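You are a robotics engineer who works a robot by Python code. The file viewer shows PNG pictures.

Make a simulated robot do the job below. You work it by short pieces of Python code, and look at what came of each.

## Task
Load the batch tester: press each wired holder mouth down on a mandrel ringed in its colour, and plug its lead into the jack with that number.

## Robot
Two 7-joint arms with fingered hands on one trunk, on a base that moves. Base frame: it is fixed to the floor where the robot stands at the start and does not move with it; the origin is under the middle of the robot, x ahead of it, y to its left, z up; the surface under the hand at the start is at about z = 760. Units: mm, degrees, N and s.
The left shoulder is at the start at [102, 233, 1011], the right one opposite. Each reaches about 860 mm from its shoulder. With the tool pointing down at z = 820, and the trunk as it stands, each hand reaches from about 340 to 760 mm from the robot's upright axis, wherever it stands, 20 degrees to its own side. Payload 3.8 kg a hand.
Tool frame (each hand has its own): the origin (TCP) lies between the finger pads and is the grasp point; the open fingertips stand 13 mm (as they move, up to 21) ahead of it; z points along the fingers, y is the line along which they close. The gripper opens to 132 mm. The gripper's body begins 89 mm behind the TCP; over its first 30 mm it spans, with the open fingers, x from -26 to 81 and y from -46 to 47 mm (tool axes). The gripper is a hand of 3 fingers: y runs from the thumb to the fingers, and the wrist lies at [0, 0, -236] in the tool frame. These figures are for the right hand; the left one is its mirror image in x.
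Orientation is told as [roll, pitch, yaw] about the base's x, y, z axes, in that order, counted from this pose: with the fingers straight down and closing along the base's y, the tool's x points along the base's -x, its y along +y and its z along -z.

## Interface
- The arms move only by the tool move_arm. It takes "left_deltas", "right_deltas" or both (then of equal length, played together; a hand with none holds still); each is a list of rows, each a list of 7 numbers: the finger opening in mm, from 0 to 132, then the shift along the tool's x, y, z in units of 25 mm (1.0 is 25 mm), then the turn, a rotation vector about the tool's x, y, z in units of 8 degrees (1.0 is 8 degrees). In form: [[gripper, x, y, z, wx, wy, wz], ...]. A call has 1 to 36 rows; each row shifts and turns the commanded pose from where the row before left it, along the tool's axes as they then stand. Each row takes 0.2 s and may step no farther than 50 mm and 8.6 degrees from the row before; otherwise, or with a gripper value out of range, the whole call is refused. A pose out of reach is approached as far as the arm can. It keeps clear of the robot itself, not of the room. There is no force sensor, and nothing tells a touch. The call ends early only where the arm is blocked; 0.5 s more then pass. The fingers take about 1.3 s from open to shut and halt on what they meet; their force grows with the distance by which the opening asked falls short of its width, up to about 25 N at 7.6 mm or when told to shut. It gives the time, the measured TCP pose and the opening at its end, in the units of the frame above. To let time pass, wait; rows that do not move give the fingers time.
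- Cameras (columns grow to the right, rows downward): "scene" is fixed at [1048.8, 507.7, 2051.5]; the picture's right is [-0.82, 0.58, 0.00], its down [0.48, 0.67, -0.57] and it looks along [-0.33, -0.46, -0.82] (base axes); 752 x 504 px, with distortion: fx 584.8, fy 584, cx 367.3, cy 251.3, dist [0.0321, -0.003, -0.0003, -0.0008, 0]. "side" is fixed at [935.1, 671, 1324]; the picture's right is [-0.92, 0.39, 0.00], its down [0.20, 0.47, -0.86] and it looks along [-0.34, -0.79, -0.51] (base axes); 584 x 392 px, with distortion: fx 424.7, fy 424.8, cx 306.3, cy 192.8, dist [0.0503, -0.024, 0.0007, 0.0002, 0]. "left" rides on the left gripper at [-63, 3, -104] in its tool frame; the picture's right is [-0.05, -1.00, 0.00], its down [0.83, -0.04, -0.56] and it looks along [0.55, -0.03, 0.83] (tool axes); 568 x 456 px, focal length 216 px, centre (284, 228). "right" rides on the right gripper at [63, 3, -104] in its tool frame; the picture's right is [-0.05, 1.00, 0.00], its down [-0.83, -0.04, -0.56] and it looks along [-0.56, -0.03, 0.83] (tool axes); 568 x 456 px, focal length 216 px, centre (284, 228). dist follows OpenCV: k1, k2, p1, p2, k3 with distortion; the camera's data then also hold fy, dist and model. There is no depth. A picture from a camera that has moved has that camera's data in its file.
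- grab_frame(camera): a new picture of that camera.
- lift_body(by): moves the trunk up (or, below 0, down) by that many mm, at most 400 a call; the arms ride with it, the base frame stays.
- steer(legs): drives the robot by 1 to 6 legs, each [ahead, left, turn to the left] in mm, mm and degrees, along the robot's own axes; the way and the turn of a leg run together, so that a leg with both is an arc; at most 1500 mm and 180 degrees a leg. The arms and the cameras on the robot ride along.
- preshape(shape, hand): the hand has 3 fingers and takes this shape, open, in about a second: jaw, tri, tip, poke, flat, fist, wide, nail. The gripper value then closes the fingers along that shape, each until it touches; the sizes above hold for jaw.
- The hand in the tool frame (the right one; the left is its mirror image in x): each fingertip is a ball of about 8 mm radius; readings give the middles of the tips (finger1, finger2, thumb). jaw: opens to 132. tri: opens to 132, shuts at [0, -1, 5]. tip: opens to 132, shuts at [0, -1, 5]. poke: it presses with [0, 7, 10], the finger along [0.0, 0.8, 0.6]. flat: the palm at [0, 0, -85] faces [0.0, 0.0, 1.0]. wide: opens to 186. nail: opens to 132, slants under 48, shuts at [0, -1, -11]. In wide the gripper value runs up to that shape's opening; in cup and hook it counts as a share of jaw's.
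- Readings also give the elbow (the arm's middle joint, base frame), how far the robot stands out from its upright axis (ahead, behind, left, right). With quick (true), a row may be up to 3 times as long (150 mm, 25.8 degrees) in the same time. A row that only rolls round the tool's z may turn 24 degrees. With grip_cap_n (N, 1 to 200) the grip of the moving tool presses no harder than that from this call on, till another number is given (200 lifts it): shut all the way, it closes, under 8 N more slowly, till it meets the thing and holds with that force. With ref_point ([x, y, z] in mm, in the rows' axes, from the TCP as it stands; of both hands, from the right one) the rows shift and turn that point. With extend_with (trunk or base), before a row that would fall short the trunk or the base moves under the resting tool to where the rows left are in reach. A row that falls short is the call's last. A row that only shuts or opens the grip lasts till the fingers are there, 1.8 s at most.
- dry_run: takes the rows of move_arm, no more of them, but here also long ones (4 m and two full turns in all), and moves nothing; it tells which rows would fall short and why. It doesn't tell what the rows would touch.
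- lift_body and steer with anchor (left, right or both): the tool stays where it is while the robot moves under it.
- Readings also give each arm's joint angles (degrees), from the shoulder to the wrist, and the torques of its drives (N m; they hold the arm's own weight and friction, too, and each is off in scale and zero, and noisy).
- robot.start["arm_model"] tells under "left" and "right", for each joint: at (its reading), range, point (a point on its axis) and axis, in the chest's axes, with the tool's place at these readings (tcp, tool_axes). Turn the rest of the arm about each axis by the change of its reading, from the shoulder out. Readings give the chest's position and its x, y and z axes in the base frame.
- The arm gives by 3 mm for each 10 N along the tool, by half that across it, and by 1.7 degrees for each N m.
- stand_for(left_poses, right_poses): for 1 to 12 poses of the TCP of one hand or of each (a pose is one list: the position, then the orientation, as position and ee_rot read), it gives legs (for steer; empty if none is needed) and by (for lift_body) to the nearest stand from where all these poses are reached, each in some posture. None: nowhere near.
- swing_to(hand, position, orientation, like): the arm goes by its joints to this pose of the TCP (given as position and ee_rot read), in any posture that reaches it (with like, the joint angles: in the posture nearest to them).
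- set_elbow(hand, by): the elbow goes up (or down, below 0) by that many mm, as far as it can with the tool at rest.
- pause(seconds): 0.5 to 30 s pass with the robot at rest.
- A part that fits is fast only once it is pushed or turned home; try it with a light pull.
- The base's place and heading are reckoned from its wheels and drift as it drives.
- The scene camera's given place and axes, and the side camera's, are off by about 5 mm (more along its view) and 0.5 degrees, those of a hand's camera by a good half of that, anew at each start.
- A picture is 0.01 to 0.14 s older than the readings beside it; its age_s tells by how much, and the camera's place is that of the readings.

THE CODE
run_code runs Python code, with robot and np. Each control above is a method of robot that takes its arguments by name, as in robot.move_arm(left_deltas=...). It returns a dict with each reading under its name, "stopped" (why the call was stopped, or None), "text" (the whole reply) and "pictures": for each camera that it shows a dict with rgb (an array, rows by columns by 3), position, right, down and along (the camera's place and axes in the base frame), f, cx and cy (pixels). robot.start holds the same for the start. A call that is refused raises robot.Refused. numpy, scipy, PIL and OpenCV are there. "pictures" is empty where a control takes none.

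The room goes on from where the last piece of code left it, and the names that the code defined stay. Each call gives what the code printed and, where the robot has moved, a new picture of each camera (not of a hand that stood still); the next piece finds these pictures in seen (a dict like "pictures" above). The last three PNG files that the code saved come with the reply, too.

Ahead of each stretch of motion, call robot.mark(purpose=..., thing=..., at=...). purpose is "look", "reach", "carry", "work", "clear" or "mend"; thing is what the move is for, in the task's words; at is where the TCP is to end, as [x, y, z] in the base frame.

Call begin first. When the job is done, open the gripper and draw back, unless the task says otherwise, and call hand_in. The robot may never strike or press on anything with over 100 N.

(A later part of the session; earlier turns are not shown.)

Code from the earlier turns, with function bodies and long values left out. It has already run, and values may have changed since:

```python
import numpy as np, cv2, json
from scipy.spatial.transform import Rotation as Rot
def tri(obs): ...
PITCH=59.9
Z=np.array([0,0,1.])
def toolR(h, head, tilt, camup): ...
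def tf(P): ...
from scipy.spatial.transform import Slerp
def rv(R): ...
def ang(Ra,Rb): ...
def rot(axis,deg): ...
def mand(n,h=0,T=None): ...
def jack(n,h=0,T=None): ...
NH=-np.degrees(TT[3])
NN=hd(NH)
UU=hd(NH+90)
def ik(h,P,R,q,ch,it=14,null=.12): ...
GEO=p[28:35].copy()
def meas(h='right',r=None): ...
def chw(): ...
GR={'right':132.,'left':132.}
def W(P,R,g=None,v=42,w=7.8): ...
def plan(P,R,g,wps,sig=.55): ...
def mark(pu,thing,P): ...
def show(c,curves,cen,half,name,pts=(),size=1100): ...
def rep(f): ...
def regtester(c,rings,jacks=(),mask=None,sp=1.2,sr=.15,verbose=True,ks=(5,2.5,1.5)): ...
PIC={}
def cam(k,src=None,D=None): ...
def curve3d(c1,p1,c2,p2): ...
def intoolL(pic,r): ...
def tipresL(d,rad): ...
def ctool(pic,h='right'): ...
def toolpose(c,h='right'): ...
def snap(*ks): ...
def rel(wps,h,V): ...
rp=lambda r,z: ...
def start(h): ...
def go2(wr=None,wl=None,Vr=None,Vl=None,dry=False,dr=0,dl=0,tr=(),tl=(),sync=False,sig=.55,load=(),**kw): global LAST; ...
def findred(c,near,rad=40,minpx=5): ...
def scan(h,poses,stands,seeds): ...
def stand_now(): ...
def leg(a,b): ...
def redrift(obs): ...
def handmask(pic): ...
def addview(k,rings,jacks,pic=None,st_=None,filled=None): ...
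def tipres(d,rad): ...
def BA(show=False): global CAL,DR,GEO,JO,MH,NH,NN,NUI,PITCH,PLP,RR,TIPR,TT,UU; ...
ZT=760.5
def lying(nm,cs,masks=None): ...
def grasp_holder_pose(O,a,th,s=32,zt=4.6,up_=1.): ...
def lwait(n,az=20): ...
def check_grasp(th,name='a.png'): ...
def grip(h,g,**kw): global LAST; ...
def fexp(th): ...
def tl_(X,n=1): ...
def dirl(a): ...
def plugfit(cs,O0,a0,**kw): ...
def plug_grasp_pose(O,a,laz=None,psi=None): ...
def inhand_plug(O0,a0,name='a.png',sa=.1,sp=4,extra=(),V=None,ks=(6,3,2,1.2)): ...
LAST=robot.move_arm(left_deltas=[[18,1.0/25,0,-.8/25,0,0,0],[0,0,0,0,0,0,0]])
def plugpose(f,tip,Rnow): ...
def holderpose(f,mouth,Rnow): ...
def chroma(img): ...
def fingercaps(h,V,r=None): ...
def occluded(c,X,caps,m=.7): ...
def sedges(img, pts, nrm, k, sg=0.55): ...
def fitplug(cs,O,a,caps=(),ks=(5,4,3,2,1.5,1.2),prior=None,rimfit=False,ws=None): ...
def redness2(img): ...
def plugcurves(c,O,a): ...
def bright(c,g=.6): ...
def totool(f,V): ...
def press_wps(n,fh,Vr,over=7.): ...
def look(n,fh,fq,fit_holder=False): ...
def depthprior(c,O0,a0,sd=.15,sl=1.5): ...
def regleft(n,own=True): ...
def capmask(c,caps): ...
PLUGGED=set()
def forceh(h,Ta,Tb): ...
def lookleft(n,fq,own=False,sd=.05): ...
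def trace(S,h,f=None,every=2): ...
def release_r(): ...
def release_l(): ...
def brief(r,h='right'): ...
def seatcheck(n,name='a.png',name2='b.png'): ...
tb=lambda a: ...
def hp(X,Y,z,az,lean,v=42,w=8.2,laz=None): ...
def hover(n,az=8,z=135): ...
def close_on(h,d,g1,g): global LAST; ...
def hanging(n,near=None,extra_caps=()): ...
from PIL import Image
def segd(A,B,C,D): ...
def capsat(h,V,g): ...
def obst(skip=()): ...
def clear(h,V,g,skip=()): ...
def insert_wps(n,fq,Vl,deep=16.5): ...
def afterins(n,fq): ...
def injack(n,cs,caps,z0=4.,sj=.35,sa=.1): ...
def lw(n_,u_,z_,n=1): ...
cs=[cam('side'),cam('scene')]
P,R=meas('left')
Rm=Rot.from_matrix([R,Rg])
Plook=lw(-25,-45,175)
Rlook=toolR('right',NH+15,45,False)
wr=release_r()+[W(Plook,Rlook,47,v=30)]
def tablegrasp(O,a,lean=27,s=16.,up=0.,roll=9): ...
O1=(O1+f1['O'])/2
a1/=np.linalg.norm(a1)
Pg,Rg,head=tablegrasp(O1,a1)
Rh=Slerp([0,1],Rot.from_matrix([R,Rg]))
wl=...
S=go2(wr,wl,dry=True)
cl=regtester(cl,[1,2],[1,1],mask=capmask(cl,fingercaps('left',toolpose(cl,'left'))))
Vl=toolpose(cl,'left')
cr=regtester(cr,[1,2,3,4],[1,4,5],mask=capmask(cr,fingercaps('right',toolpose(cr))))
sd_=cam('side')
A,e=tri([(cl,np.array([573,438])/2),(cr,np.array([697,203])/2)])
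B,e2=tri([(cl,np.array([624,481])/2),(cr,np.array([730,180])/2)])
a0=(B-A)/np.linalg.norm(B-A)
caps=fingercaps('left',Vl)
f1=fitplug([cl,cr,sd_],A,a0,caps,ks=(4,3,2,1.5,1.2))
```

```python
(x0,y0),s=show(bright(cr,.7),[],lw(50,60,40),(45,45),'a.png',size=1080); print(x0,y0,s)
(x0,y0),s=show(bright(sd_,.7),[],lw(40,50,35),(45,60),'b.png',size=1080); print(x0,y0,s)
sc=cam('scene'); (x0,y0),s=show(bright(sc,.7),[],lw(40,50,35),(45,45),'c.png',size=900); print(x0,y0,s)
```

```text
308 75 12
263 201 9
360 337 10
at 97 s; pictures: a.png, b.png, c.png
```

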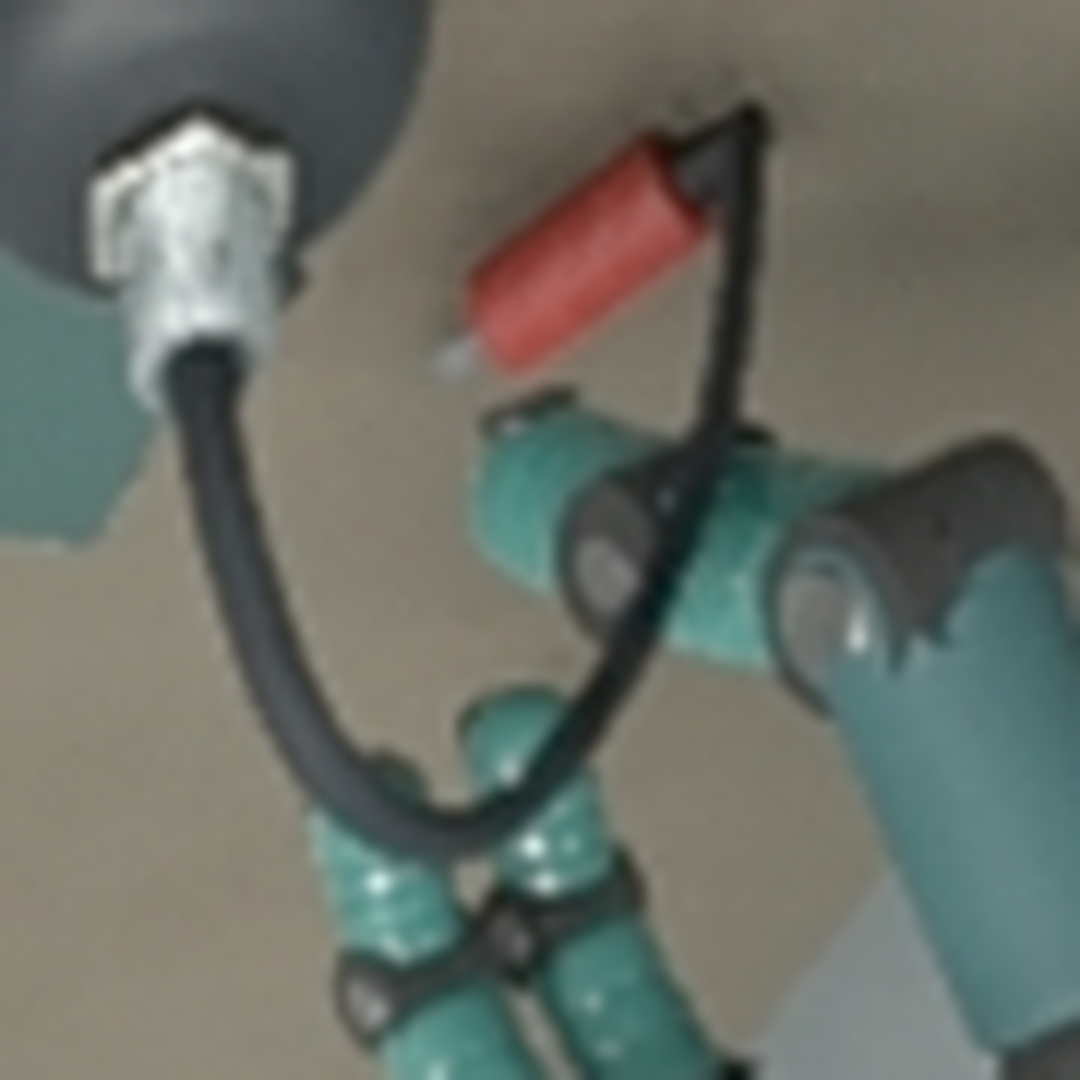

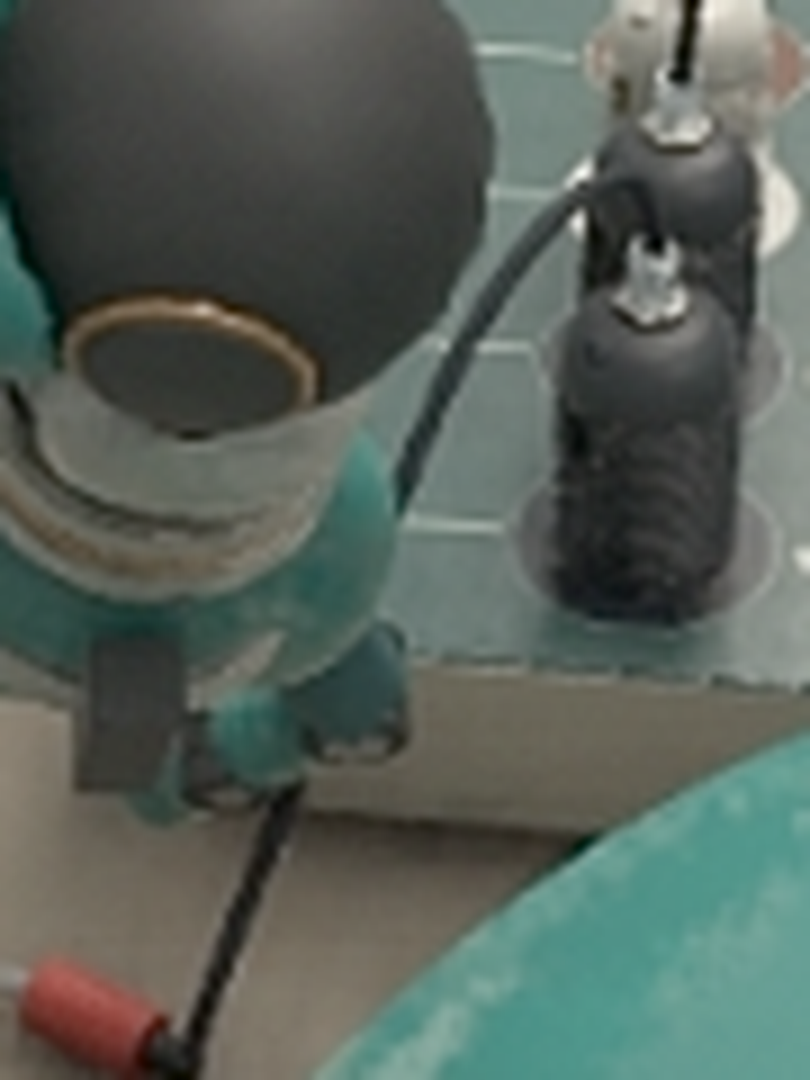

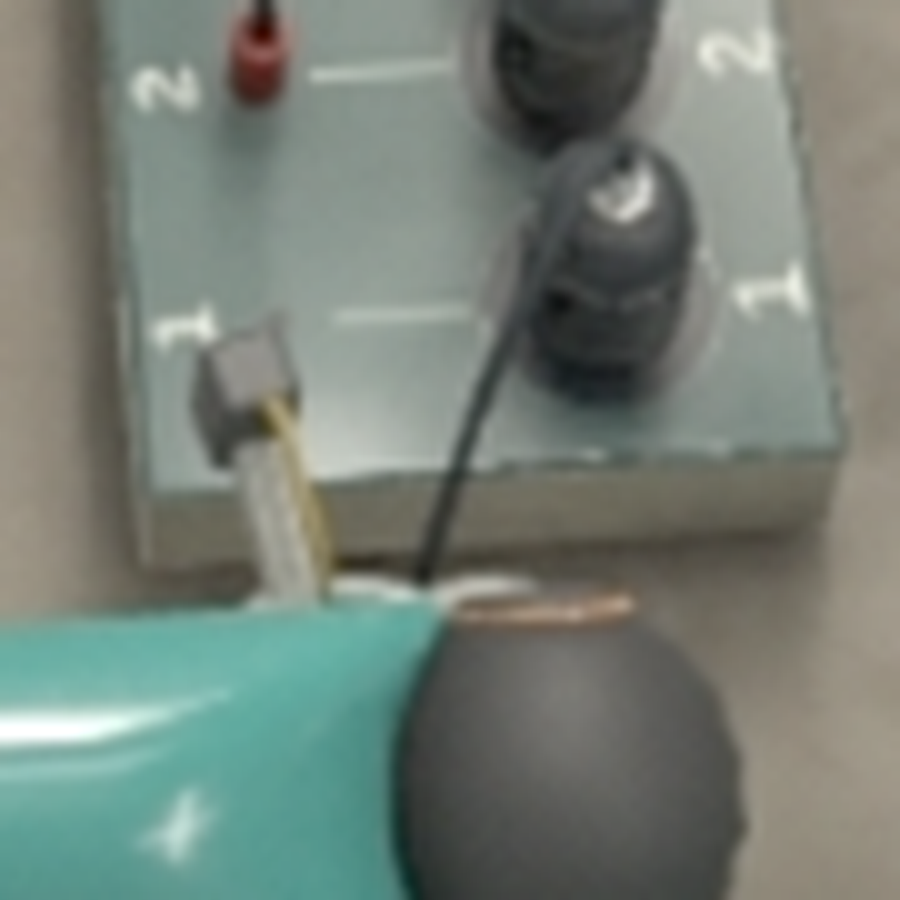

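```python
p1=[(np.array(p)+.5)/12-.5+[308,75] for p in [(205,380),(240,580),(310,750),(440,840),(540,785),(610,680),(670,555),(715,430),(735,290),(748,130)]]
p2=[(np.array(p)+.5)/9-.5+[263,201] for p in [(655,245),(645,205),(615,187),(570,208),(510,275),(455,365),(405,485),(350,635),(290,800),(240,930),(190,1060)]]
out=curve3d(cr,p1,sd_,p2); caps=fingercaps('left',Vl)
for X,e in out:
    print(tl_(X).round(),round(e,1),[round(segd(X,X,A,B)-r,1) for A,B,r in caps[8:]])
Xs=np.array([o[0] for o in out]); print(np.linalg.norm(np.diff(Xs,axis=0),axis=1).sum())
```

```text
[-0. -0. 75.] 0.1 [np.float64(119.5), np.float64(115.6), np.float64(104.0), np.float64(101.8)]
[35. 19. 61.] 0.2 [np.float64(81.2), np.float64(77.3), np.float64(72.0), np.float64(69.8)]
[15. 13. 91.] 0.0 [np.float64(110.4), np.float64(106.5), np.float64(92.2), np.float64(90.0)]
[14. 23. 98.] 0.1 [np.float64(109.2), np.float64(105.3), np.float64(88.1), np.float64(85.7)]
[32. 43. 79.] 0.1 [np.float64(76.5), np.float64(72.6), np.float64(56.7), np.float64(54.5)]
[40. 57. 62.] 0.0 [np.float64(53.3), np.float64(49.4), np.float64(35.4), np.float64(33.2)]
[47. 71. 41.] 0.1 [np.float64(29.2), np.float64(25.3), np.float64(17.1), np.float64(16.5)]
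[54. 83. 20.] 0.1 [np.float64(10.2), np.float64(6.3), np.float64(6.6), np.float64(19.1)]
[64. 95. -7.] 0.1 [np.float64(16.4), np.float64(16.7), np.float64(19.4), np.float64(43.4)]
[ 76. 109. -42.] 0.5 [np.float64(44.2), np.float64(52.8), np.float64(55.5), np.float64(80.5)]
269.0719248059038
at 97 s; pictures: none, as the robot has not moved
```

```python
print(robot.start['arm_model']['left']['range'])
def flatgrasp(h,O,a,lean,s,roll=0,camup=True,hz=7.6):
    head=np.degrees(np.arctan2(-a[1],-a[0])); R=toolR(h,head,lean,camup); R2=rot(a,roll)@R
    if R2[2,1]<0: R2=rot(a,-roll)@R
    P=O+a*s-R2@np.array([0,0,4.7]); low=min((P+R2@np.array([x,14,5.]))[2] for x in (12,-12)); P=P+Z*(ZT+hz-low); return P,R2
def sim(h,wps,q=None,show_=True):
    S=plan(*start(h),GR[h],wps); q=LAST[h+'_joint angles'] if q is None else q; ch=chw(); out=[]
    for a,b_,_ in S:
        q,e,_,el=ik(h,a,b_,q,ch,8,.05); out.append((q,e,tf(el),tf(a-236*b_[:,2])))
    return out
Pg,Rg=flatgrasp('left',f1['O'],f1['a'],15,17.5,4); fq=totool(f1,(Pg,Rg)); print(fq)
for head in (140,160,180,200,220,240,255):
    Pi,Ri=plugpose(fq,jack(1,4),toolR('left',head,75,False))
    o=sim('left',[W(Pg,Rg),W(Pg+Z*40,Rg),W(Pi+Z*40,Ri),W(Pi,Ri)])
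    print(head,'ang',round(ang(Rg,Ri)),'q',np.round(o[-1][0]).astype(int),'maxerr',round(max(x[1] for x in o),1),'max elbow X',round(max(x[2][0] for x in o)),'elbow',o[-1][2].round(),'wrist',o[-1][3].round())
```

```text
[[-66.0, 170.0], [-23.0, 147.0], [-147.0, 147.0], [2.0, 144.0], [-164.0, 164.0], [-115.0, 115.0], [-172.0, 172.0]]
{'O': array([-16.27,  -0.16,  11.59]), 'a': array([ 0.96, -0.  , -0.27])}
140 ang 91 q [ 99  38 -58  68 -35  85   2] maxerr 0.0 max elbow X 1006 elbow [983. 495. 910.] wrist [868. 219. 906.]
160 ang 96 q [ 88  50 -52  92 -41  59  16] maxerr 0.0 max elbow X 1048 elbow [1041.  554.  890.] wrist [885. 299. 906.]
180 ang 103 q [ 82  59 -52 112 -58  32  38] maxerr 0.0 max elbow X 1081 elbow [1076.  601.  891.] wrist [875. 379. 906.]
200 ang 113 q [  77   60  -53  129 -130   24  111] maxerr 0.0 max elbow X 1094 elbow [1082.  621.  879.] wrist [837. 451. 906.]
220 ang 125 q [  62   41  -41  139 -163   56  126] maxerr 0.0 max elbow X 1081 elbow [1012.  634.  771.] wrist [777. 506. 906.]
240 ang 137 q [ 103   46  -70  144 -164   88  172] maxerr 78.9 max elbow X 1053 elbow [1012.  507.  940.] wrist [702. 537. 906.]
255 ang 147 q [ 104   33  -67  137 -164  109  172] maxerr 98.9 max elbow X 1026 elbow [949. 472. 921.] wrist [641. 542. 906.]
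at 97 s; pictures: none, as the robot has not moved
```

```python
from scipy.interpolate import splprep,splev
Ld=np.array([out[i][0] for i in (0,2,3,4,5,6,7,8,9)]); tck,_=splprep(Ld.T,s=0); LD=np.array(splev(np.linspace(0,1,120),tck)).T
def capd(X,A,B):
    v=B-A; t=np.clip((X-A)@v/max(v@v,1e-9),0,1); return np.linalg.norm(X-A-t[:,None]*v,axis=1).min()
def leadclear(V,g,L,h='left'): 
    cs=capsat(h,V,g); d=[capd(L,A,B)-r-2.5 for A,B,r in cs]; i=int(np.argmin(d)); return round(d[i],1),i
def plugclear(V,g,f,h='left'):
    L=f['O']+np.linspace(0,25,12)[:,None]*f['a']; return round(min(capd(L,A,B)-r-7 for A,B,r in capsat(h,V,g)),1)
LAM=33
def flatgrasp(h,O,a,lean,s,hz=7.7):
    a=np.r_[a[:2],0]/np.linalg.norm(a[:2]); head=np.degrees(np.arctan2(-a[1],-a[0])); R=toolR(h,head,lean,True); o=12*np.sin(np.radians(lean)); roll=np.degrees(np.arcsin(o/29))
    R2=rot(a,roll)@R
    if R2[2,1]<0: R2=rot(a,-roll)@R
    P=O+a*s-R2@np.array([0,0,4.7]); low=min((P+R2@np.array([x,14.5,5.]))[2] for x in (12,-12)); P=P+Z*(ZT+hz-low)
    m=(P+R2@np.array([6,0,4.7]))-O; sdv=np.cross(Z,a); P=P-sdv*(m@sdv); return P,R2
Pg,Rg=flatgrasp('left',f1['O'],f1['a'],LAM,18.); fq=totool(f1,(Pg,Rg)); print(fq,[tl_(A).round() for A,B,r in capsat('left',(Pg,Rg),13)[::4]],[round(min(A[2],B[2])-r-ZT,1) for A,B,r in capsat('left',(Pg,Rg),22)])
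for head in (125,135,145,161):
    Pi,Ri=plugpose(fq,jack(1,4),toolR('left',head,90-LAM,False))
    o=sim('left',[W(Pg,Rg),W(Pg+Z*40,Rg),W(Pi+Z*40,Ri),W(Pi,Ri)])
    print(head,'ang',round(ang(Rg,Ri)),'q',np.round(o[-1][0]).astype(int),'maxerr',round(max(x[1] for x in o),1),'max elbow X',round(max(x[2][0] for x in o)),'elbow',o[-1][2].round(),'wrist',o[-1][3].round(),clear('left',(Pi-Z*14,Ri),24))
P,R=Vl; Rh=Slerp([0,1],Rot.from_matrix([R,Rg])); a=np.r_[f1['a'][:2],0]
wl=[W(lw(98,125,8),Rh(.25).as_matrix(),26,v=20,w=7),W(lw(68,138,0),Rh(.7).as_matrix(),26,v=20,w=7),W(Pg+a*34+Z*16,Rg,25,v=18,w=7)]
S=go2(None,wl+[W(Pg+a*8+Z*4,Rg,24,v=8),W(Pg+Z*2,Rg,24,v=8)],dry=True)
for s in S['left']: print(tl_(s[0]).round(),leadclear(s[:2],s[2],LD),plugclear(s[:2],s[2],f1))
trace(S,'left',every=4)
```

```text
{'O': array([-13.15,  -0.07,  17.49]), 'a': array([ 0.83,  0.  , -0.55])} [array([ 88., 122., -42.]), array([105., 111., -29.]), array([ 84.,  89., -41.])] [np.float64(0.2), np.float64(15.7), np.float64(18.4), np.float64(43.7), np.float64(12.9), np.float64(28.4), np.float64(31.1), np.float64(56.4), np.float64(-1.6), np.float64(8.2), np.float64(10.9), np.float64(30.0)]
125 ang 90 q [114  33 -69  58 -40  96  -4] maxerr 0.0 max elbow X 957 elbow [937. 457. 976.] wrist [813. 184. 975.] ([(np.float64(4.3), 'S2', 10), (np.float64(6.0), 'P2', 9)], 'panel', np.float64(-0.7))
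135 ang 92 q [110  39 -66  70 -42  86   6] maxerr 0.0 max elbow X 978 elbow [975. 477. 967.] wrist [833. 214. 975.] ([(np.float64(9.4), 'P2', 9), (np.float64(11.4), 'P2', 10)], 'panel', np.float64(-0.7))
145 ang 94 q [106  45 -64  81 -45  75  15] maxerr 0.0 max elbow X 1007 elbow [1007.  499.  959.] wrist [846. 247. 975.] ([(np.float64(14.3), 'P2', 9), (np.float64(17.0), 'P2', 10)], 'panel', np.float64(-0.7))
161 ang 99 q [102  54 -62  97 -52  58  32] maxerr 0.0 max elbow X 1045 elbow [1045.  534.  956.] wrist [856. 303. 975.] ([(np.float64(23.7), 'P2', 9), (np.float64(24.2), 'P2', 8)], 'panel', np.float64(-0.7))
14 rows ['every row is in reach']
[105.  97.  10.] (np.float64(2.6), 9) 31.9
[101. 111.   9.] (np.float64(6.6), 9) 28.1
[ 95. 124.   7.] (np.float64(11.6), 8) 26.7
[ 87. 130.   5.] (np.float64(10.5), 8) 26.6
[ 78. 134.   3.] (np.float64(10.6), 8) 27.6
[ 70. 135.  -1.] (np.float64(11.2), 8) 28.2
[ 64. 130.  -7.] (np.float64(6.7), 8) 24.8
[ 60. 121. -15.] (np.float64(5.2), 8) 21.8
[ 61. 116. -20.] (np.float64(5.1), 8) 18.3
[ 67. 112. -24.] (np.float64(3.4), 8) 13.0
[ 74. 110. -27.] (np.float64(4.4), 8) 8.7
[ 80. 107. -30.] (np.float64(6.1), 9) 6.4
[ 86. 104. -32.] (np.float64(7.9), 9) 5.9
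[ 88. 103. -32.] (np.float64(8.8), 9) 5.4
0 tcp [704. 396. 820.] wrist [ 665.  500. 1028.] elbow [ 958.  475. 1085.] [ 132   42  -83  135 -106   93   14] 0.0
4 tcp [685. 438. 812.] wrist [ 592.  518. 1014.] elbow [ 870.  447. 1099.] [138  27 -87 129 -94 102  47] 0.0
8 tcp [665. 424. 789.] wrist [536. 466. 982.] elbow [ 811.  441. 1096.] [141  16 -94 111 -85 102  61] 0.0
12 tcp [687. 407. 778.] wrist [557. 449. 971.] elbow [ 825.  443. 1102.] [141  19 -98 111 -86  98  58] 0.0
13 tcp [688. 406. 777.] wrist [559. 447. 970.] elbow [ 826.  443. 1104.] [142  19 -99 111 -86  97  58] 0.0
at 97 s; pictures: scene, side
```

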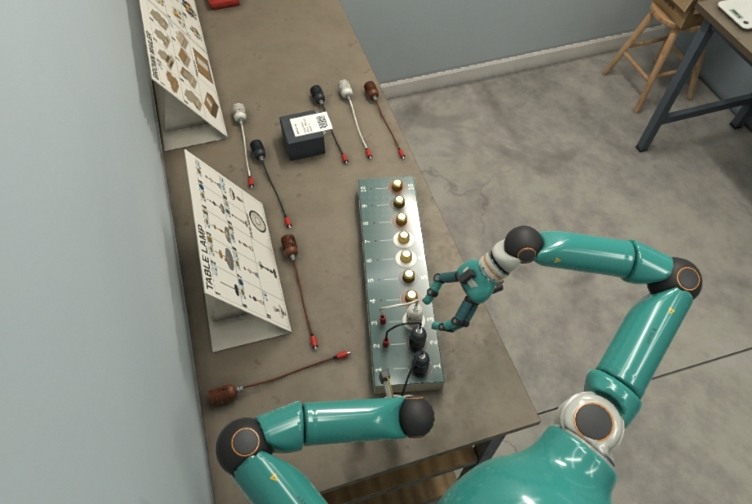

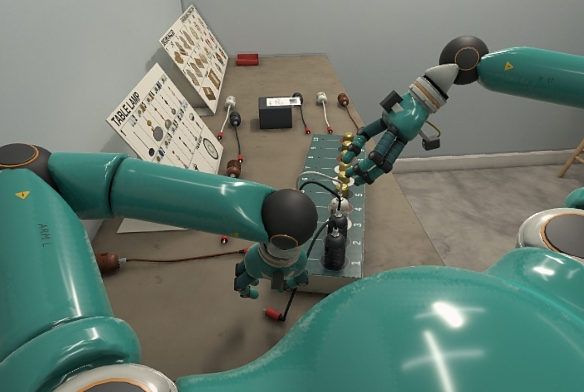

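```python
wl=[W(lw(98,128,8),Rh(.25).as_matrix(),26,v=20,w=7),W(lw(64,138,-2),Rh(.75).as_matrix(),28,v=20,w=7),W(Pg+a*38+Z*9,Rg,28,v=18,w=7),W(Pg+a*10+Z*3.5,Rg,26,v=10),W(Pg+Z*2.2,Rg,23,v=7)]
S=go2(None,wl,None,Vl,dry=True); print([leadclear(s[:2],s[2],LD)[0] for s in S['left']],min(min(min(A[2],B[2])-r-ZT for A,B,r in capsat('left',s[:2],s[2])) for s in S['left']))
if S['ok']:
    mark('mend','plug of the black lead at no. 1, lying on the table',Pg); go2(None,wl,None,Vl)
    snap()
    cl=cam('left'); cl=regtester(cl,[1,2],[1,1],mask=capmask(cl,fingercaps('left',toolpose(cl,'left')))); Vl=toolpose(cl,'left')
    cr=cam('right'); cr=regtester(cr,[1,2,3,4],[1,4,5],mask=capmask(cr,fingercaps('right',toolpose(cr)))); sd_=cam('side'); caps=fingercaps('left',Vl)
    f=fitplug([cl,cr],f1['O'],f1['a'],caps,ks=(6,4,3,2,1.5,1.2),prior=lambda O,a:[(O[2]-ZT-7)/.7,a[2]/.02]); rep(f); print(tl_(f['O']),dirl(f['a'])); g=totool(f,Vl); print('tool',g,'wanted',fq,LAST['left_fingertips'])
    for i,(c_,nm,hh) in enumerate(((cl,'a.png',60),(cr,'b.png',40))): show(bright(c_,.8),plugcurves(c_,f['O'],f['a']),f['O']+f['a']*12,hh,nm,pts=f['E'][i],size=840)
```

```text
14 rows ['every row is in reach']
[np.float64(2.9), np.float64(7.6), np.float64(13.5), np.float64(11.6), np.float64(10.1), np.float64(10.9), np.float64(9.5), np.float64(8.8), np.float64(9.7), np.float64(6.7), np.float64(6.6), np.float64(7.0), np.float64(8.0), np.float64(8.1)] -0.30093153585801247
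t 100.0 P [777.3 179.  778.5] grip 20.7 q [142  19 -99 111 -86  96  57] stopped None
   elbow(tf) [ 823.  446. 1108.]
   left rows 14 off [-2.6  0.9  1.7] [ 0.28 -0.17  0.42]
reg: shift [0. 0. 0.] rot [0. 0. 0.] n 0 [] med 0.0 jack res []
reg: shift [0.37 1.19 0.25] rot [-0.03 -0.08  0.01] n 39 [1, 4, 5] med 0.11 jack res [ 0.09 -0.06  0.13 -0.05 -0.05 -0.25]
O [790.6  160.45 769.07] a [-0.51  0.86  0.05] sh [7.1 4. ] n 124 med 0.17 inl 0.98 sd [0.1  0.08 0.31 0.68 0.7 ]
[107.44  93.54 -40.75] [-0.88  0.48  0.05]
tool {'O': array([-14.79,  -1.8 ,  21.88]), 'a': array([ 0.82,  0.09, -0.56])} wanted {'O': array([-13.15,  -0.07,  17.49]), 'a': array([ 0.83,  0.  , -0.55])} [[-12.8, 17.7, 4.6], [11.4, 19.0, 5.7], [-0.1, -16.3, 2.9]]
at 100 s; pictures: scene, left, side, a.png, b.png
```

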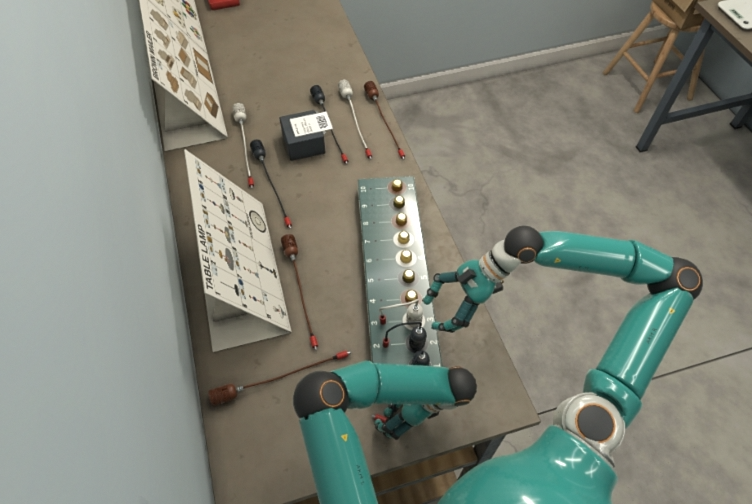

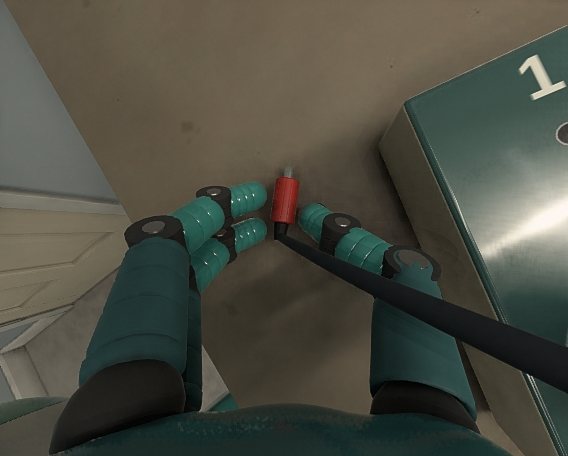

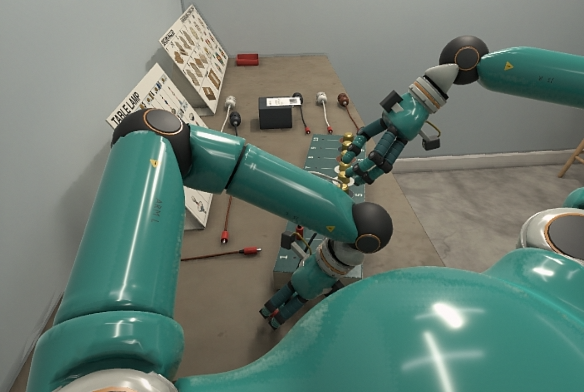

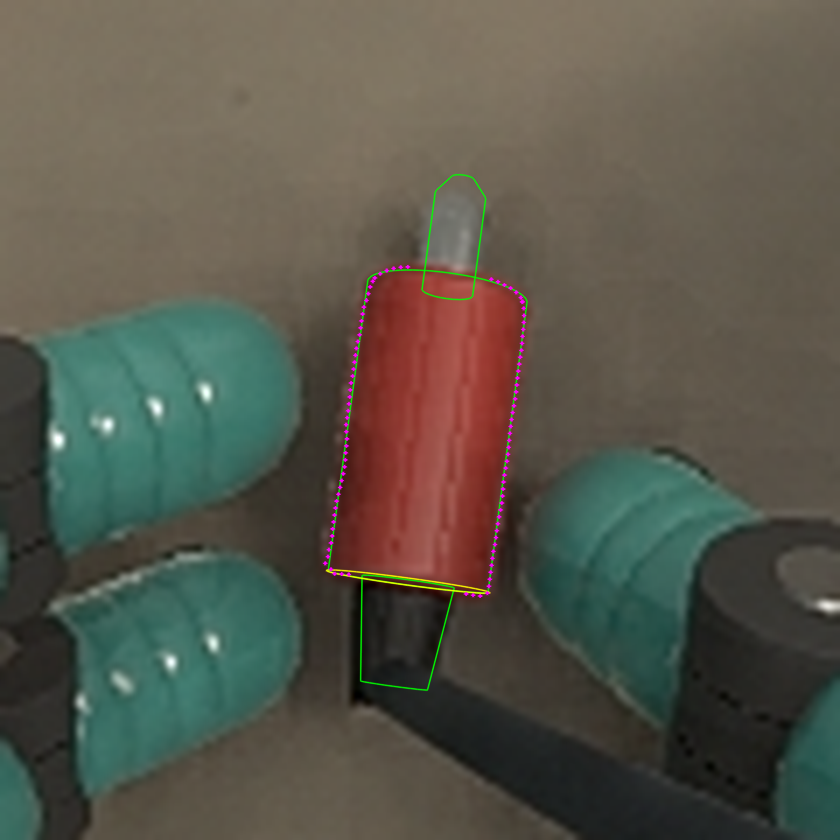

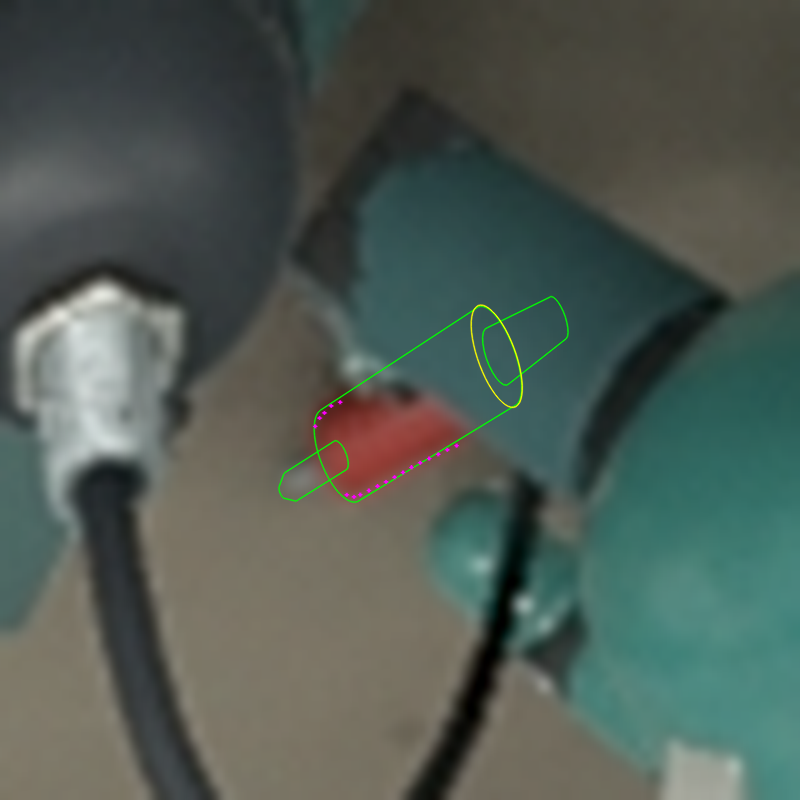

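```python
P,R=meas('left'); aw=np.r_[f['a'][:2],0]; aw/=np.linalg.norm(aw); d=R.T@(-aw*3.9-Z*2.0)
LAST=robot.move_arm(left_deltas=[[22.]+list(map(float,d/25))+[0,0,0],[0.,0,0,0,0,0,0]],grip_cap_n=8); GR['left']=0; brief(LAST,'left'); print(LAST['left_fingertips'])
def tipsrel(g):
    e=np.cross(g['a'],[0,1.,0]); e/=np.linalg.norm(e); e*=np.sign(e[2]); l=np.cross(e,g['a']); l*=np.sign(l[1])
    for t in LAST['left_fingertips']:
        d=np.array(t)-g['O']; print('   tip s %.1f out %.1f lat %.1f dist %.1f'%(d@g['a'],d@e,d@l,np.hypot(d@e,d@l)))
snap(); cl=cam('left'); Vl=toolpose(cl,'left'); caps=fingercaps('left',Vl)
f2=fitplug([cl],f['O'],f['a'],caps,ks=(6,4,3,2,1.5,1.2),prior=lambda O,a:[(O[2]-f['O'][2])/.7,a[2]/.05]); rep(f2); fq=totool(f2,Vl); print(fq); tipsrel(fq)
show(bright(cl,.8),plugcurves(cl,f2['O'],f2['a']),f2['O']+f2['a']*12,50,'a.png',pts=f2['E'][0],size=900)
```

```text
t 101.3 P [779.1 174.5 777.9] grip 9.6 q [ 142   19 -100  111  -86   96   57] stopped None
   elbow(tf) [ 825.  443. 1108.]
[[-11.5, 7.6, 6.0], [11.5, 14.2, 4.6], [-0.1, -12.9, 2.9]]
O [791.67 156.27 769.06] a [-0.56  0.83  0.05] sh [7.1 4. ] n 46 med 0.15 inl 1.0 sd [0.14 0.11 0.64 1.12 1.11]
{'O': array([-13.96,  -1.37,  19.82]), 'a': array([ 0.82,  0.04, -0.57])}
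   tip s 10.3 out -9.9 lat 8.6 dist 13.1
   tip s 30.2 out 2.2 lat 14.3 dist 14.5
   tip s 20.6 out -5.9 lat -12.4 dist 13.7
at 101 s; pictures: scene, left, side, a.png
```

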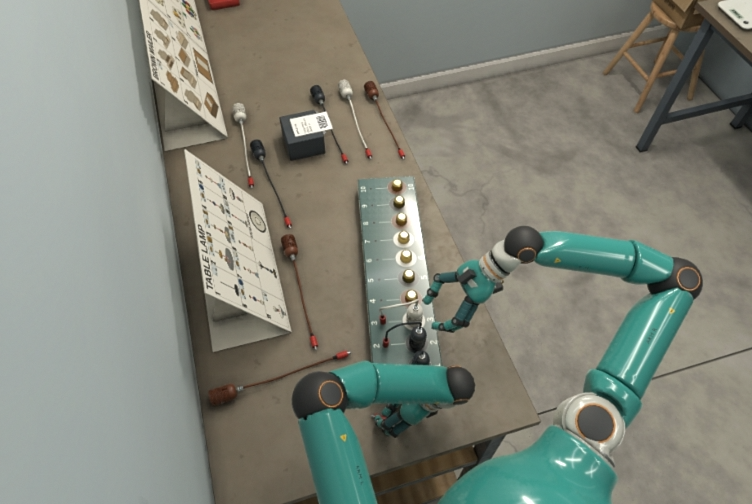

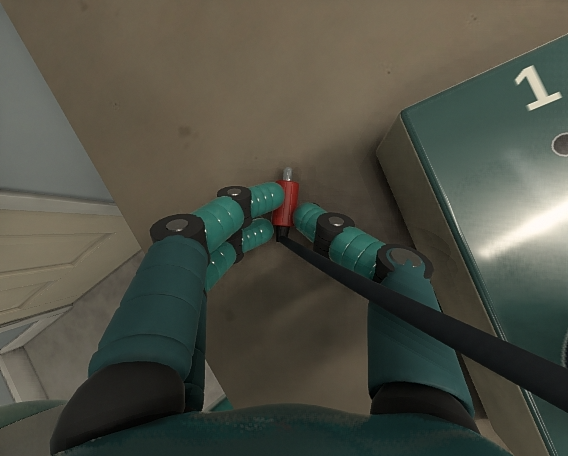

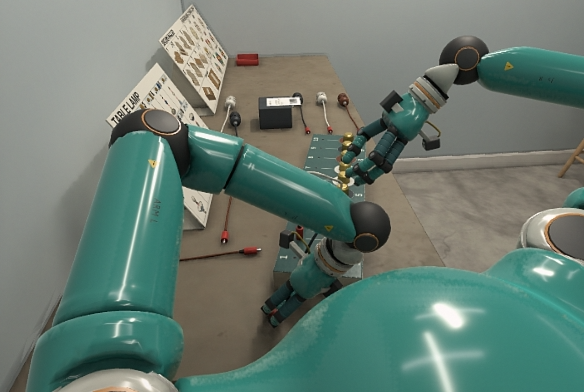

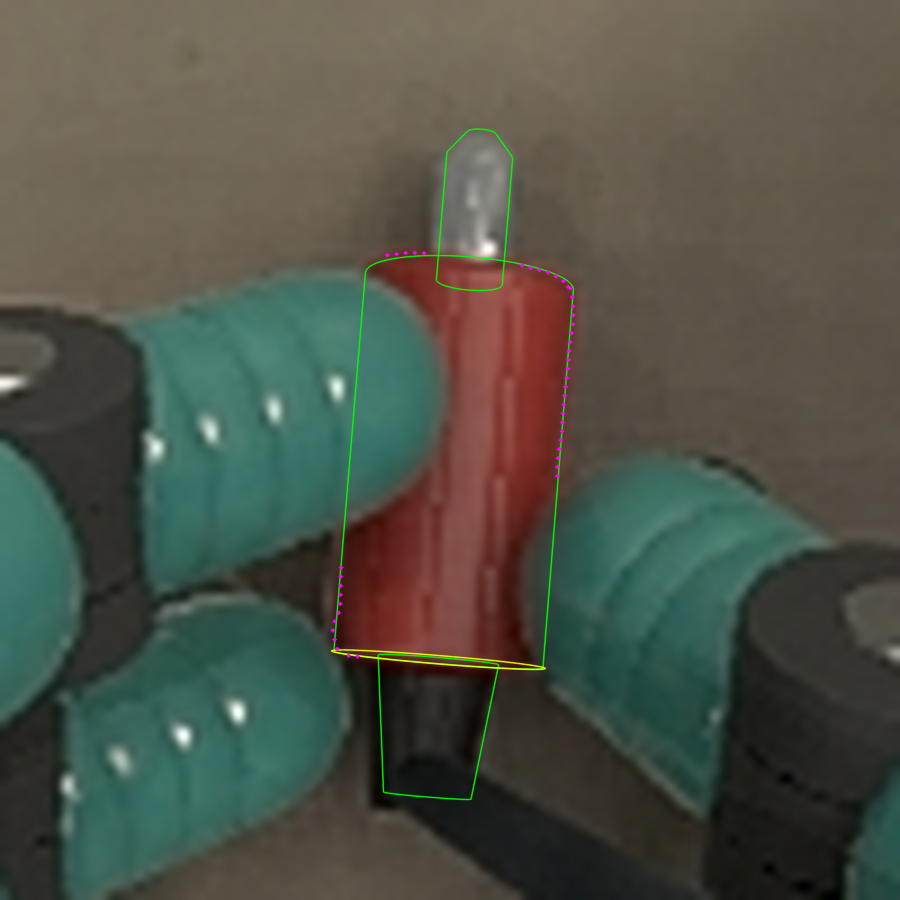

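```python
import time
cr=cam('right'); cr=regtester(cr,[1,2,3,4],[1,4,5],mask=capmask(cr,fingercaps('right',toolpose(cr))))
(x0,y0),s=show(bright(cr,.7),[(LD,(0,255,0))],lw(50,60,40),(55,55),'a.png',size=990); print(x0,y0,s)
show(bright(cl,.7),[(LD[45:],(0,255,0))],lw(60,90,0),(200,150),'b.png',size=1200)
for lean in (5,10,15,20,25):
    P_,R_=flatgrasp('left',f2['O'],f2['a'],lean,18.5,hz=9); g=totool(f2,(P_,R_))
    d=LD-P_; T_=d@R_; i=np.argmin(np.abs(T_[:,1]+42)+1e3*(np.arange(120)<30)); print(lean,leadclear((P_,R_),20,LD),'lead in tool at thumb side',T_[i].round())
```

```text
reg: shift [0.39 1.13 0.25] rot [-0.06 -0.08  0.01] n 40 [1, 4, 5] med 0.105 jack res [ 0.04 -0.13  0.06 -0.1   0.01 -0.2 ]
298 65 9
5 (np.float64(7.7), 0) lead in tool at thumb side [ 23. -42. -80.]
10 (np.float64(1.0), 11) lead in tool at thumb side [ 14. -42. -87.]
15 (np.float64(-7.0), 11) lead in tool at thumb side [  5. -42. -94.]
20 (np.float64(-13.6), 11) lead in tool at thumb side [  -6.  -42. -101.]
25 (np.float64(-5.2), 11) lead in tool at thumb side [ -18.  -42. -107.]
at 101 s; pictures: a.png, b.png
```

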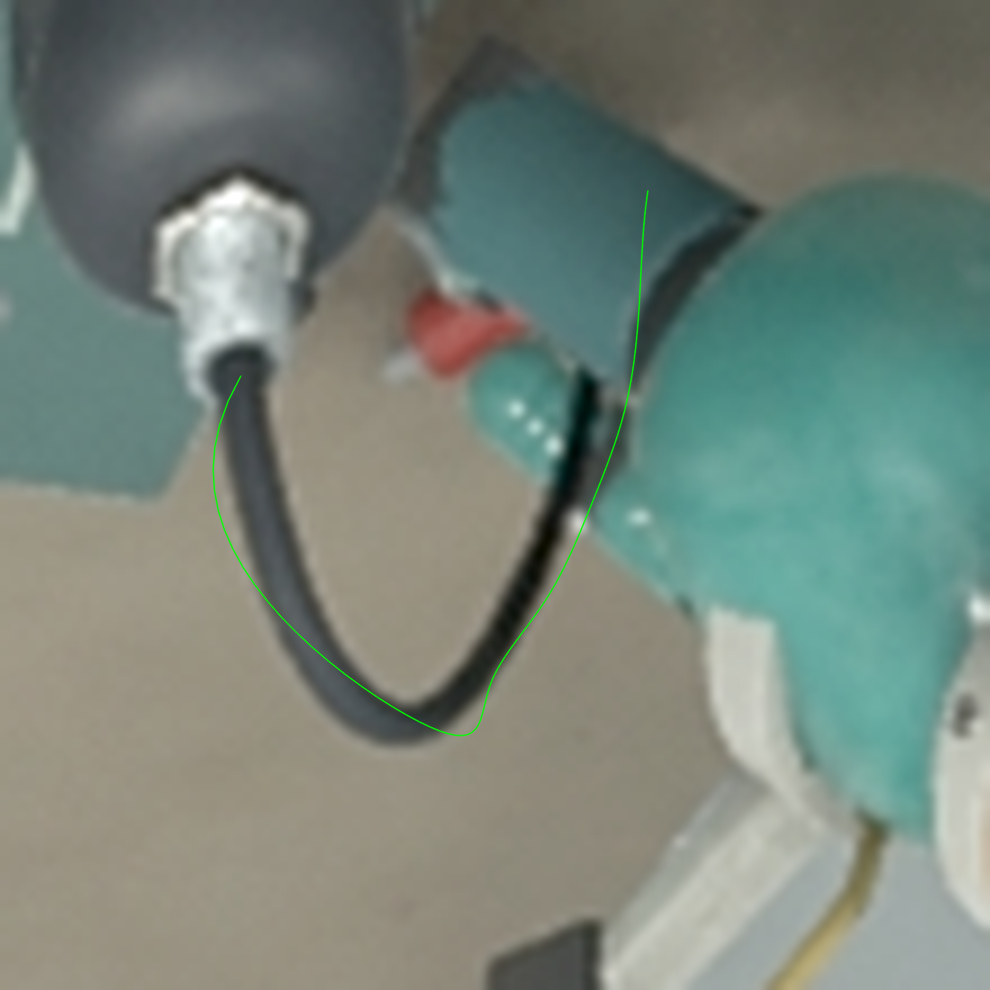

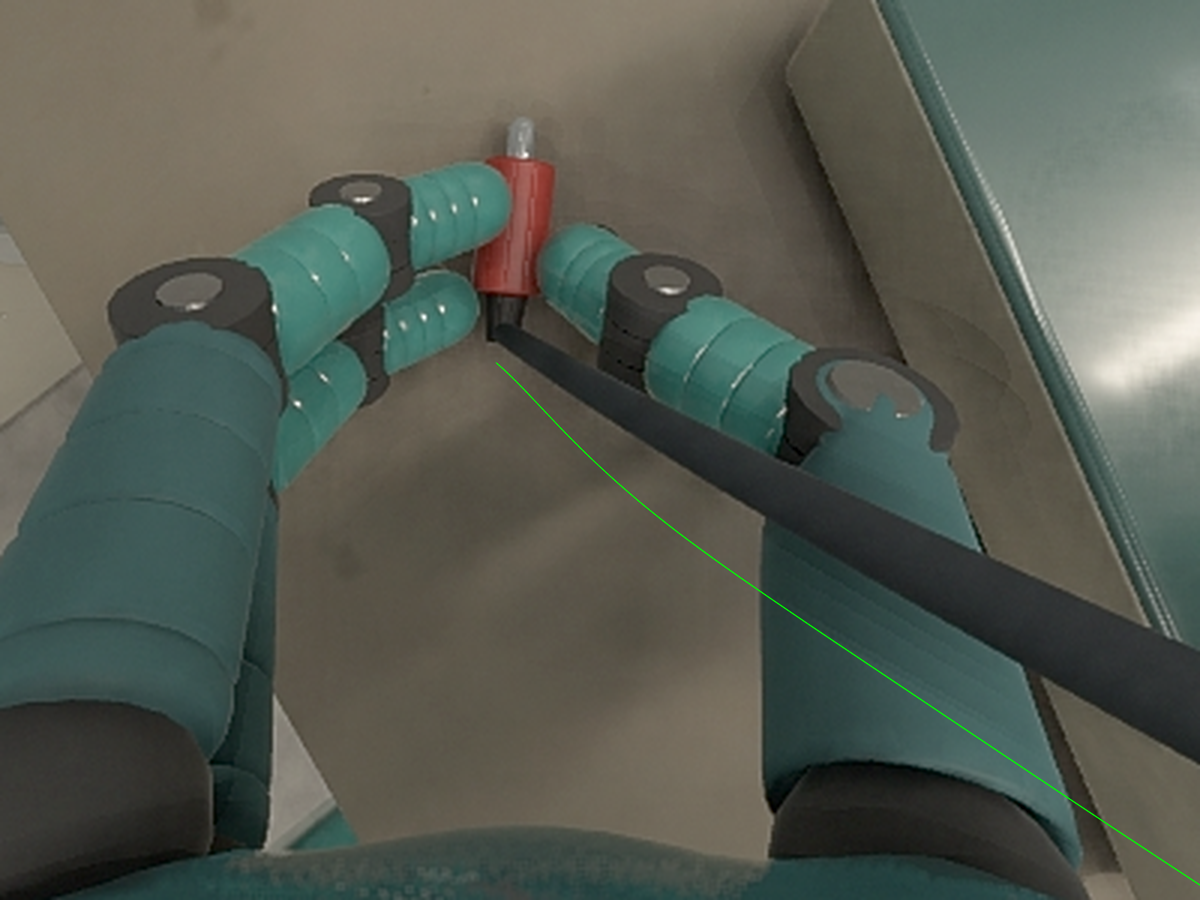

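```python
print(GEO); UE=GEO[3]-4.5*PITCH; print('end u',UE)
def boxd(X):
    t=np.array([tl_(x) for x in np.atleast_2d(X)]); lo=np.array([-51,-540-UE,-50]); hi=np.array([107,UE,0]); return np.linalg.norm(np.maximum(0,np.maximum(lo-t,t-hi)),axis=1).min()
def boxclear(h,V,g): return round(min(boxd(A+np.linspace(0,1,6)[:,None]*(B-A))-r for A,B,r in capsat(h,V,g)),1)
print('now',boxclear('left',Vl,10))
for dn,du in ((0,0),(28,5),(28,12),(35,0)):
    O_=f2['O']+NN*dn+UU*du; P_,R_=flatgrasp('left',O_,f2['a'],19,19,hz=9); e=tl_(O_+f2['a']*35)
    L2=LD+(np.clip(np.linspace(0,1,120)*1.25-.25,0,1))[:,None]*(O_+f2['a']*35-LD[-1]); T_=(L2-P_)@R_; i=np.argmin(np.abs(T_[:,1]+42)+1e3*(np.arange(120)<30))
    T2=(L2-Vl[0]-NN*dn-UU*du)@Vl[1]; j=np.argmin(np.abs(T2[:,1]+42)+1e3*(np.arange(120)<30))
    print(dn,du,'box',boxclear('left',(P_,R_),23),'radial',np.hypot(*e[:2]).round(),'lead new',T_[i].round(),'lead in present grip',T2[j].round())
```

```text
[ 60.    73.96  18.74 308.5  -50.58 106.09 768.1   27.19   8.35]
end u 38.479224425725874
now 10.4
0 0 box 6.9 radial 132.0 lead new [  -6.  -42. -100.] lead in present grip [ -39.  -42. -112.]
28 5 box 11.8 radial 154.0 lead new [ 10. -42. -88.] lead in present grip [ -19.  -42. -106.]
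28 12 box 18.8 radial 159.0 lead new [  9. -42. -83.] lead in present grip [-18. -42. -98.]
35 0 box 6.9 radial 155.0 lead new [ 14. -42. -91.] lead in present grip [ -15.  -42. -111.]
at 101 s; pictures: none, as the robot has not moved
```

```python
def handcaps(h,V,g):
    P,R=V; sx=-1 if h=='left' else 1
    return capsat(h,V,g)+[(P+R@np.array([0,-20,-114.]),P+R@np.array([0,20,-114.]),27),(P+R@np.array([0,0,-130.]),P+R@np.array([0,0,-236.]),40),(P+R@np.array([sx*63,0,-106.]),P+R@np.array([sx*30,0,-150.]),16)]
def leadclear(V,g,L,h='left'): 
    d=[capd(L,A,B)-r-2.5 for A,B,r in handcaps(h,V,g)]; i=int(np.argmin(d)); return float(round(d[i],1)),i
dsl=NN*28+UU*5; O_=f2['O']+dsl; aw=np.r_[f2['a'][:2],0]; aw/=np.linalg.norm(aw); yw=np.cross(aw,Z); yw*=np.sign(yw@Vl[1][:,1])
L2=LD+(np.clip(np.linspace(0,1,120)*1.25-.25,0,1))[:,None]*(O_+f2['a']*35-LD[-1]); fN=dict(O=O_,a=f2['a'])
P,R=Vl; Pd=P+dsl; P5,R5=flatgrasp('left',O_,f2['a'],6,19,hz=9); Rh=Slerp([0,1],Rot.from_matrix([R,R5]))
wl=[W(P+Z*3+dsl*.15,R,0,v=5),W(Pd+Z*3-dsl*.1,R,0,v=11),W(Pd+Z*1.,R,0,v=4),W(Pd+Z*2,R,26,v=4),W(Pd+aw*14+Z*4,R,28,v=12),W(Pd+aw*46+Z*11+yw*3,R,28,v=18),
    W(Pd+aw*44+Z*26+yw*34,Rh(.3).as_matrix(),26,v=22),W(Pd+aw*5+Z*30+yw*36,Rh(.9).as_matrix(),26,v=22),W(P5-aw*8+Z*28+yw*18,R5,26,v=18),W(P5-aw*6+Z*22,R5,26,v=14)]
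S=go2(None,wl,dry=True)
for s in S['left']: print(tl_(s[0]).round(),round(s[2]),leadclear(s[:2],max(s[2],10),L2),plugclear(s[:2],max(s[2],10),fN),boxclear('left',s[:2],max(s[2],10)))
trace(S,'left',every=6)
```

```text
16 rows ['every row is in reach']
[ 92. 100. -31.] 0 (-3.4, 4) 0.4 11.2
[ 97. 100. -29.] 0 (0.9, 0) 0.4 11.8
[107. 102. -29.] 0 (-2.1, 0) 0.7 13.4
[115. 103. -29.] 0 (-2.3, 11) -1.1 14.9
[117. 104. -30.] 9 (-4.1, 11) -0.7 15.4
[114. 106. -29.] 26 (-1.2, 11) 6.9 13.9
[104. 111. -27.] 28 (5.3, 9) 9.7 19.0
[ 90. 119. -24.] 28 (7.1, 8) 19.0 27.6
[ 83. 131. -18.] 28 (11.9, 8) 27.1 40.4
[ 90. 146. -10.] 26 (13.8, 9) 28.8 57.3
[104. 148.  -5.] 26 (11.2, 11) 25.3 62.9
[120. 141.  -3.] 26 (12.5, 11) 19.1 59.4
[131. 130.  -4.] 26 (16.4, 9) 15.5 50.2
[133. 115.  -8.] 26 (17.9, 8) 12.8 36.8
[128. 104. -11.] 26 (17.7, 9) 14.5 25.6
[126. 101. -13.] 26 (18.0, 9) 14.7 22.0
0 tcp [691. 402. 779.] wrist [561. 442. 972.] elbow [ 827.  444. 1109.] [ 143   20 -100  111  -85   96   57] 0.0
6 tcp [706. 410. 783.] wrist [576. 450. 976.] elbow [ 838.  449. 1120.] [ 144   22 -101  115  -85   95   58] 0.0
12 tcp [736. 422. 806.] wrist [ 702.  432. 1039.] elbow [ 983.  500. 1115.] [137  49 -91 125 -81  82  44] 0.0
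15 tcp [725. 395. 797.] wrist [ 699.  403. 1032.] elbow [ 977.  490. 1102.] [135  47 -91 119 -82  81  40] 0.0
at 101 s; pictures: scene, side
```

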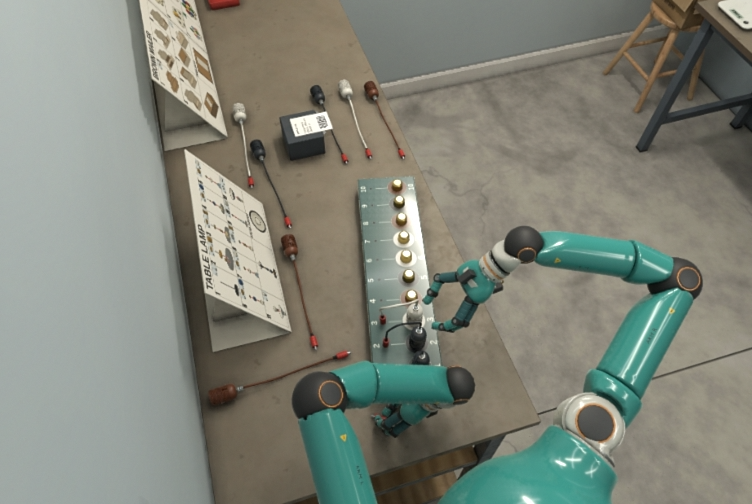

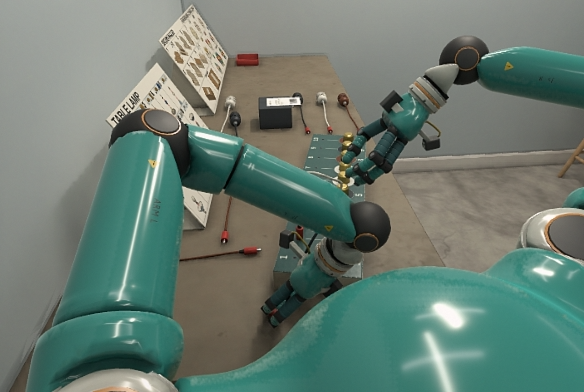

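```python
piv=f2['O']-Z*7; Q=rot(np.cross(aw,Z),11); print((Q@aw)[2])
Pd=piv+Q@(P-piv)+dsl; Rd=Q@R
wl=[W(P+Z*3.5+dsl*.12,R,0,v=5),W(Pd+Z*3-dsl*.1,Rd,0,v=10,w=4),W(Pd+Z*1.2,Rd,0,v=4)]
mark('mend','plug of the black lead at no. 1: shift it outward for a grip clear of its lead',Pd); S=go2(None,wl); print(LAST['left_fingertips'])
snap(); cl=cam('left'); Vl=toolpose(cl,'left'); caps=fingercaps('left',Vl); cr=cam('right'); cr=regtester(cr,[1,2,3,4],[1,4,5],mask=capmask(cr,fingercaps('right',toolpose(cr))))
O0,a0=Vl[0]+Vl[1]@fq['O'],Vl[1]@fq['a']
f3=fitplug([cl,cr],O0,a0,caps,ks=(6,4,3,2,1.5,1.2),prior=lambda O,a:list((O-O0)/2)+list((a-a0)/.15)); rep(f3); g=totool(f3,Vl); print(g,tl_(f3['O']),dirl(f3['a'])); tipsrel(g)
show(bright(cl,.8),plugcurves(cl,f3['O'],f3['a']),f3['O']+f3['a']*12,50,'a.png',pts=f3['E'][0],size=700)
show(bright(cr,.7),plugcurves(cr,f3['O'],f3['a']),lw(60,60,40),(60,60),'b.png',size=960)
```

```text
0.19080899537654483
t 102.9 P [805.2 161.9 781.6] grip 8.2 q [139  32 -97 114 -85  92  47] stopped None
   elbow(tf) [ 895.  457. 1107.]
   left rows 6 off [-1.4  0.6 -1.8] [-0.32  0.11 -0.35]
[[-11.9, 6.8, 4.1], [11.8, 12.0, 4.8], [0.3, -11.5, 2.7]]
reg: shift [0.38 1.09 0.17] rot [-0.05 -0.11  0.02] n 41 [1, 4, 5] med 0.08 jack res [ 0.03 -0.07  0.07 -0.11  0.04 -0.13]
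O [815.8  144.88 769.81] a [-0.47  0.85  0.25] sh [7.1 4. ] n 39 med 0.06 inl 1.0 sd [0.18 0.25 1.55 1.94 2.28]
{'O': array([-14.01,  -3.13,  19.93]), 'a': array([ 0.81,  0.12, -0.57])} [137.05  92.95 -40.01] [-0.83  0.49  0.25]
   tip s 12.0 out -11.7 lat 8.6 dist 14.5
   tip s 31.4 out 2.6 lat 11.4 dist 11.7
   tip s 20.5 out -5.8 lat -10.9 dist 12.4
at 103 s; pictures: scene, left, side, a.png, b.png
```

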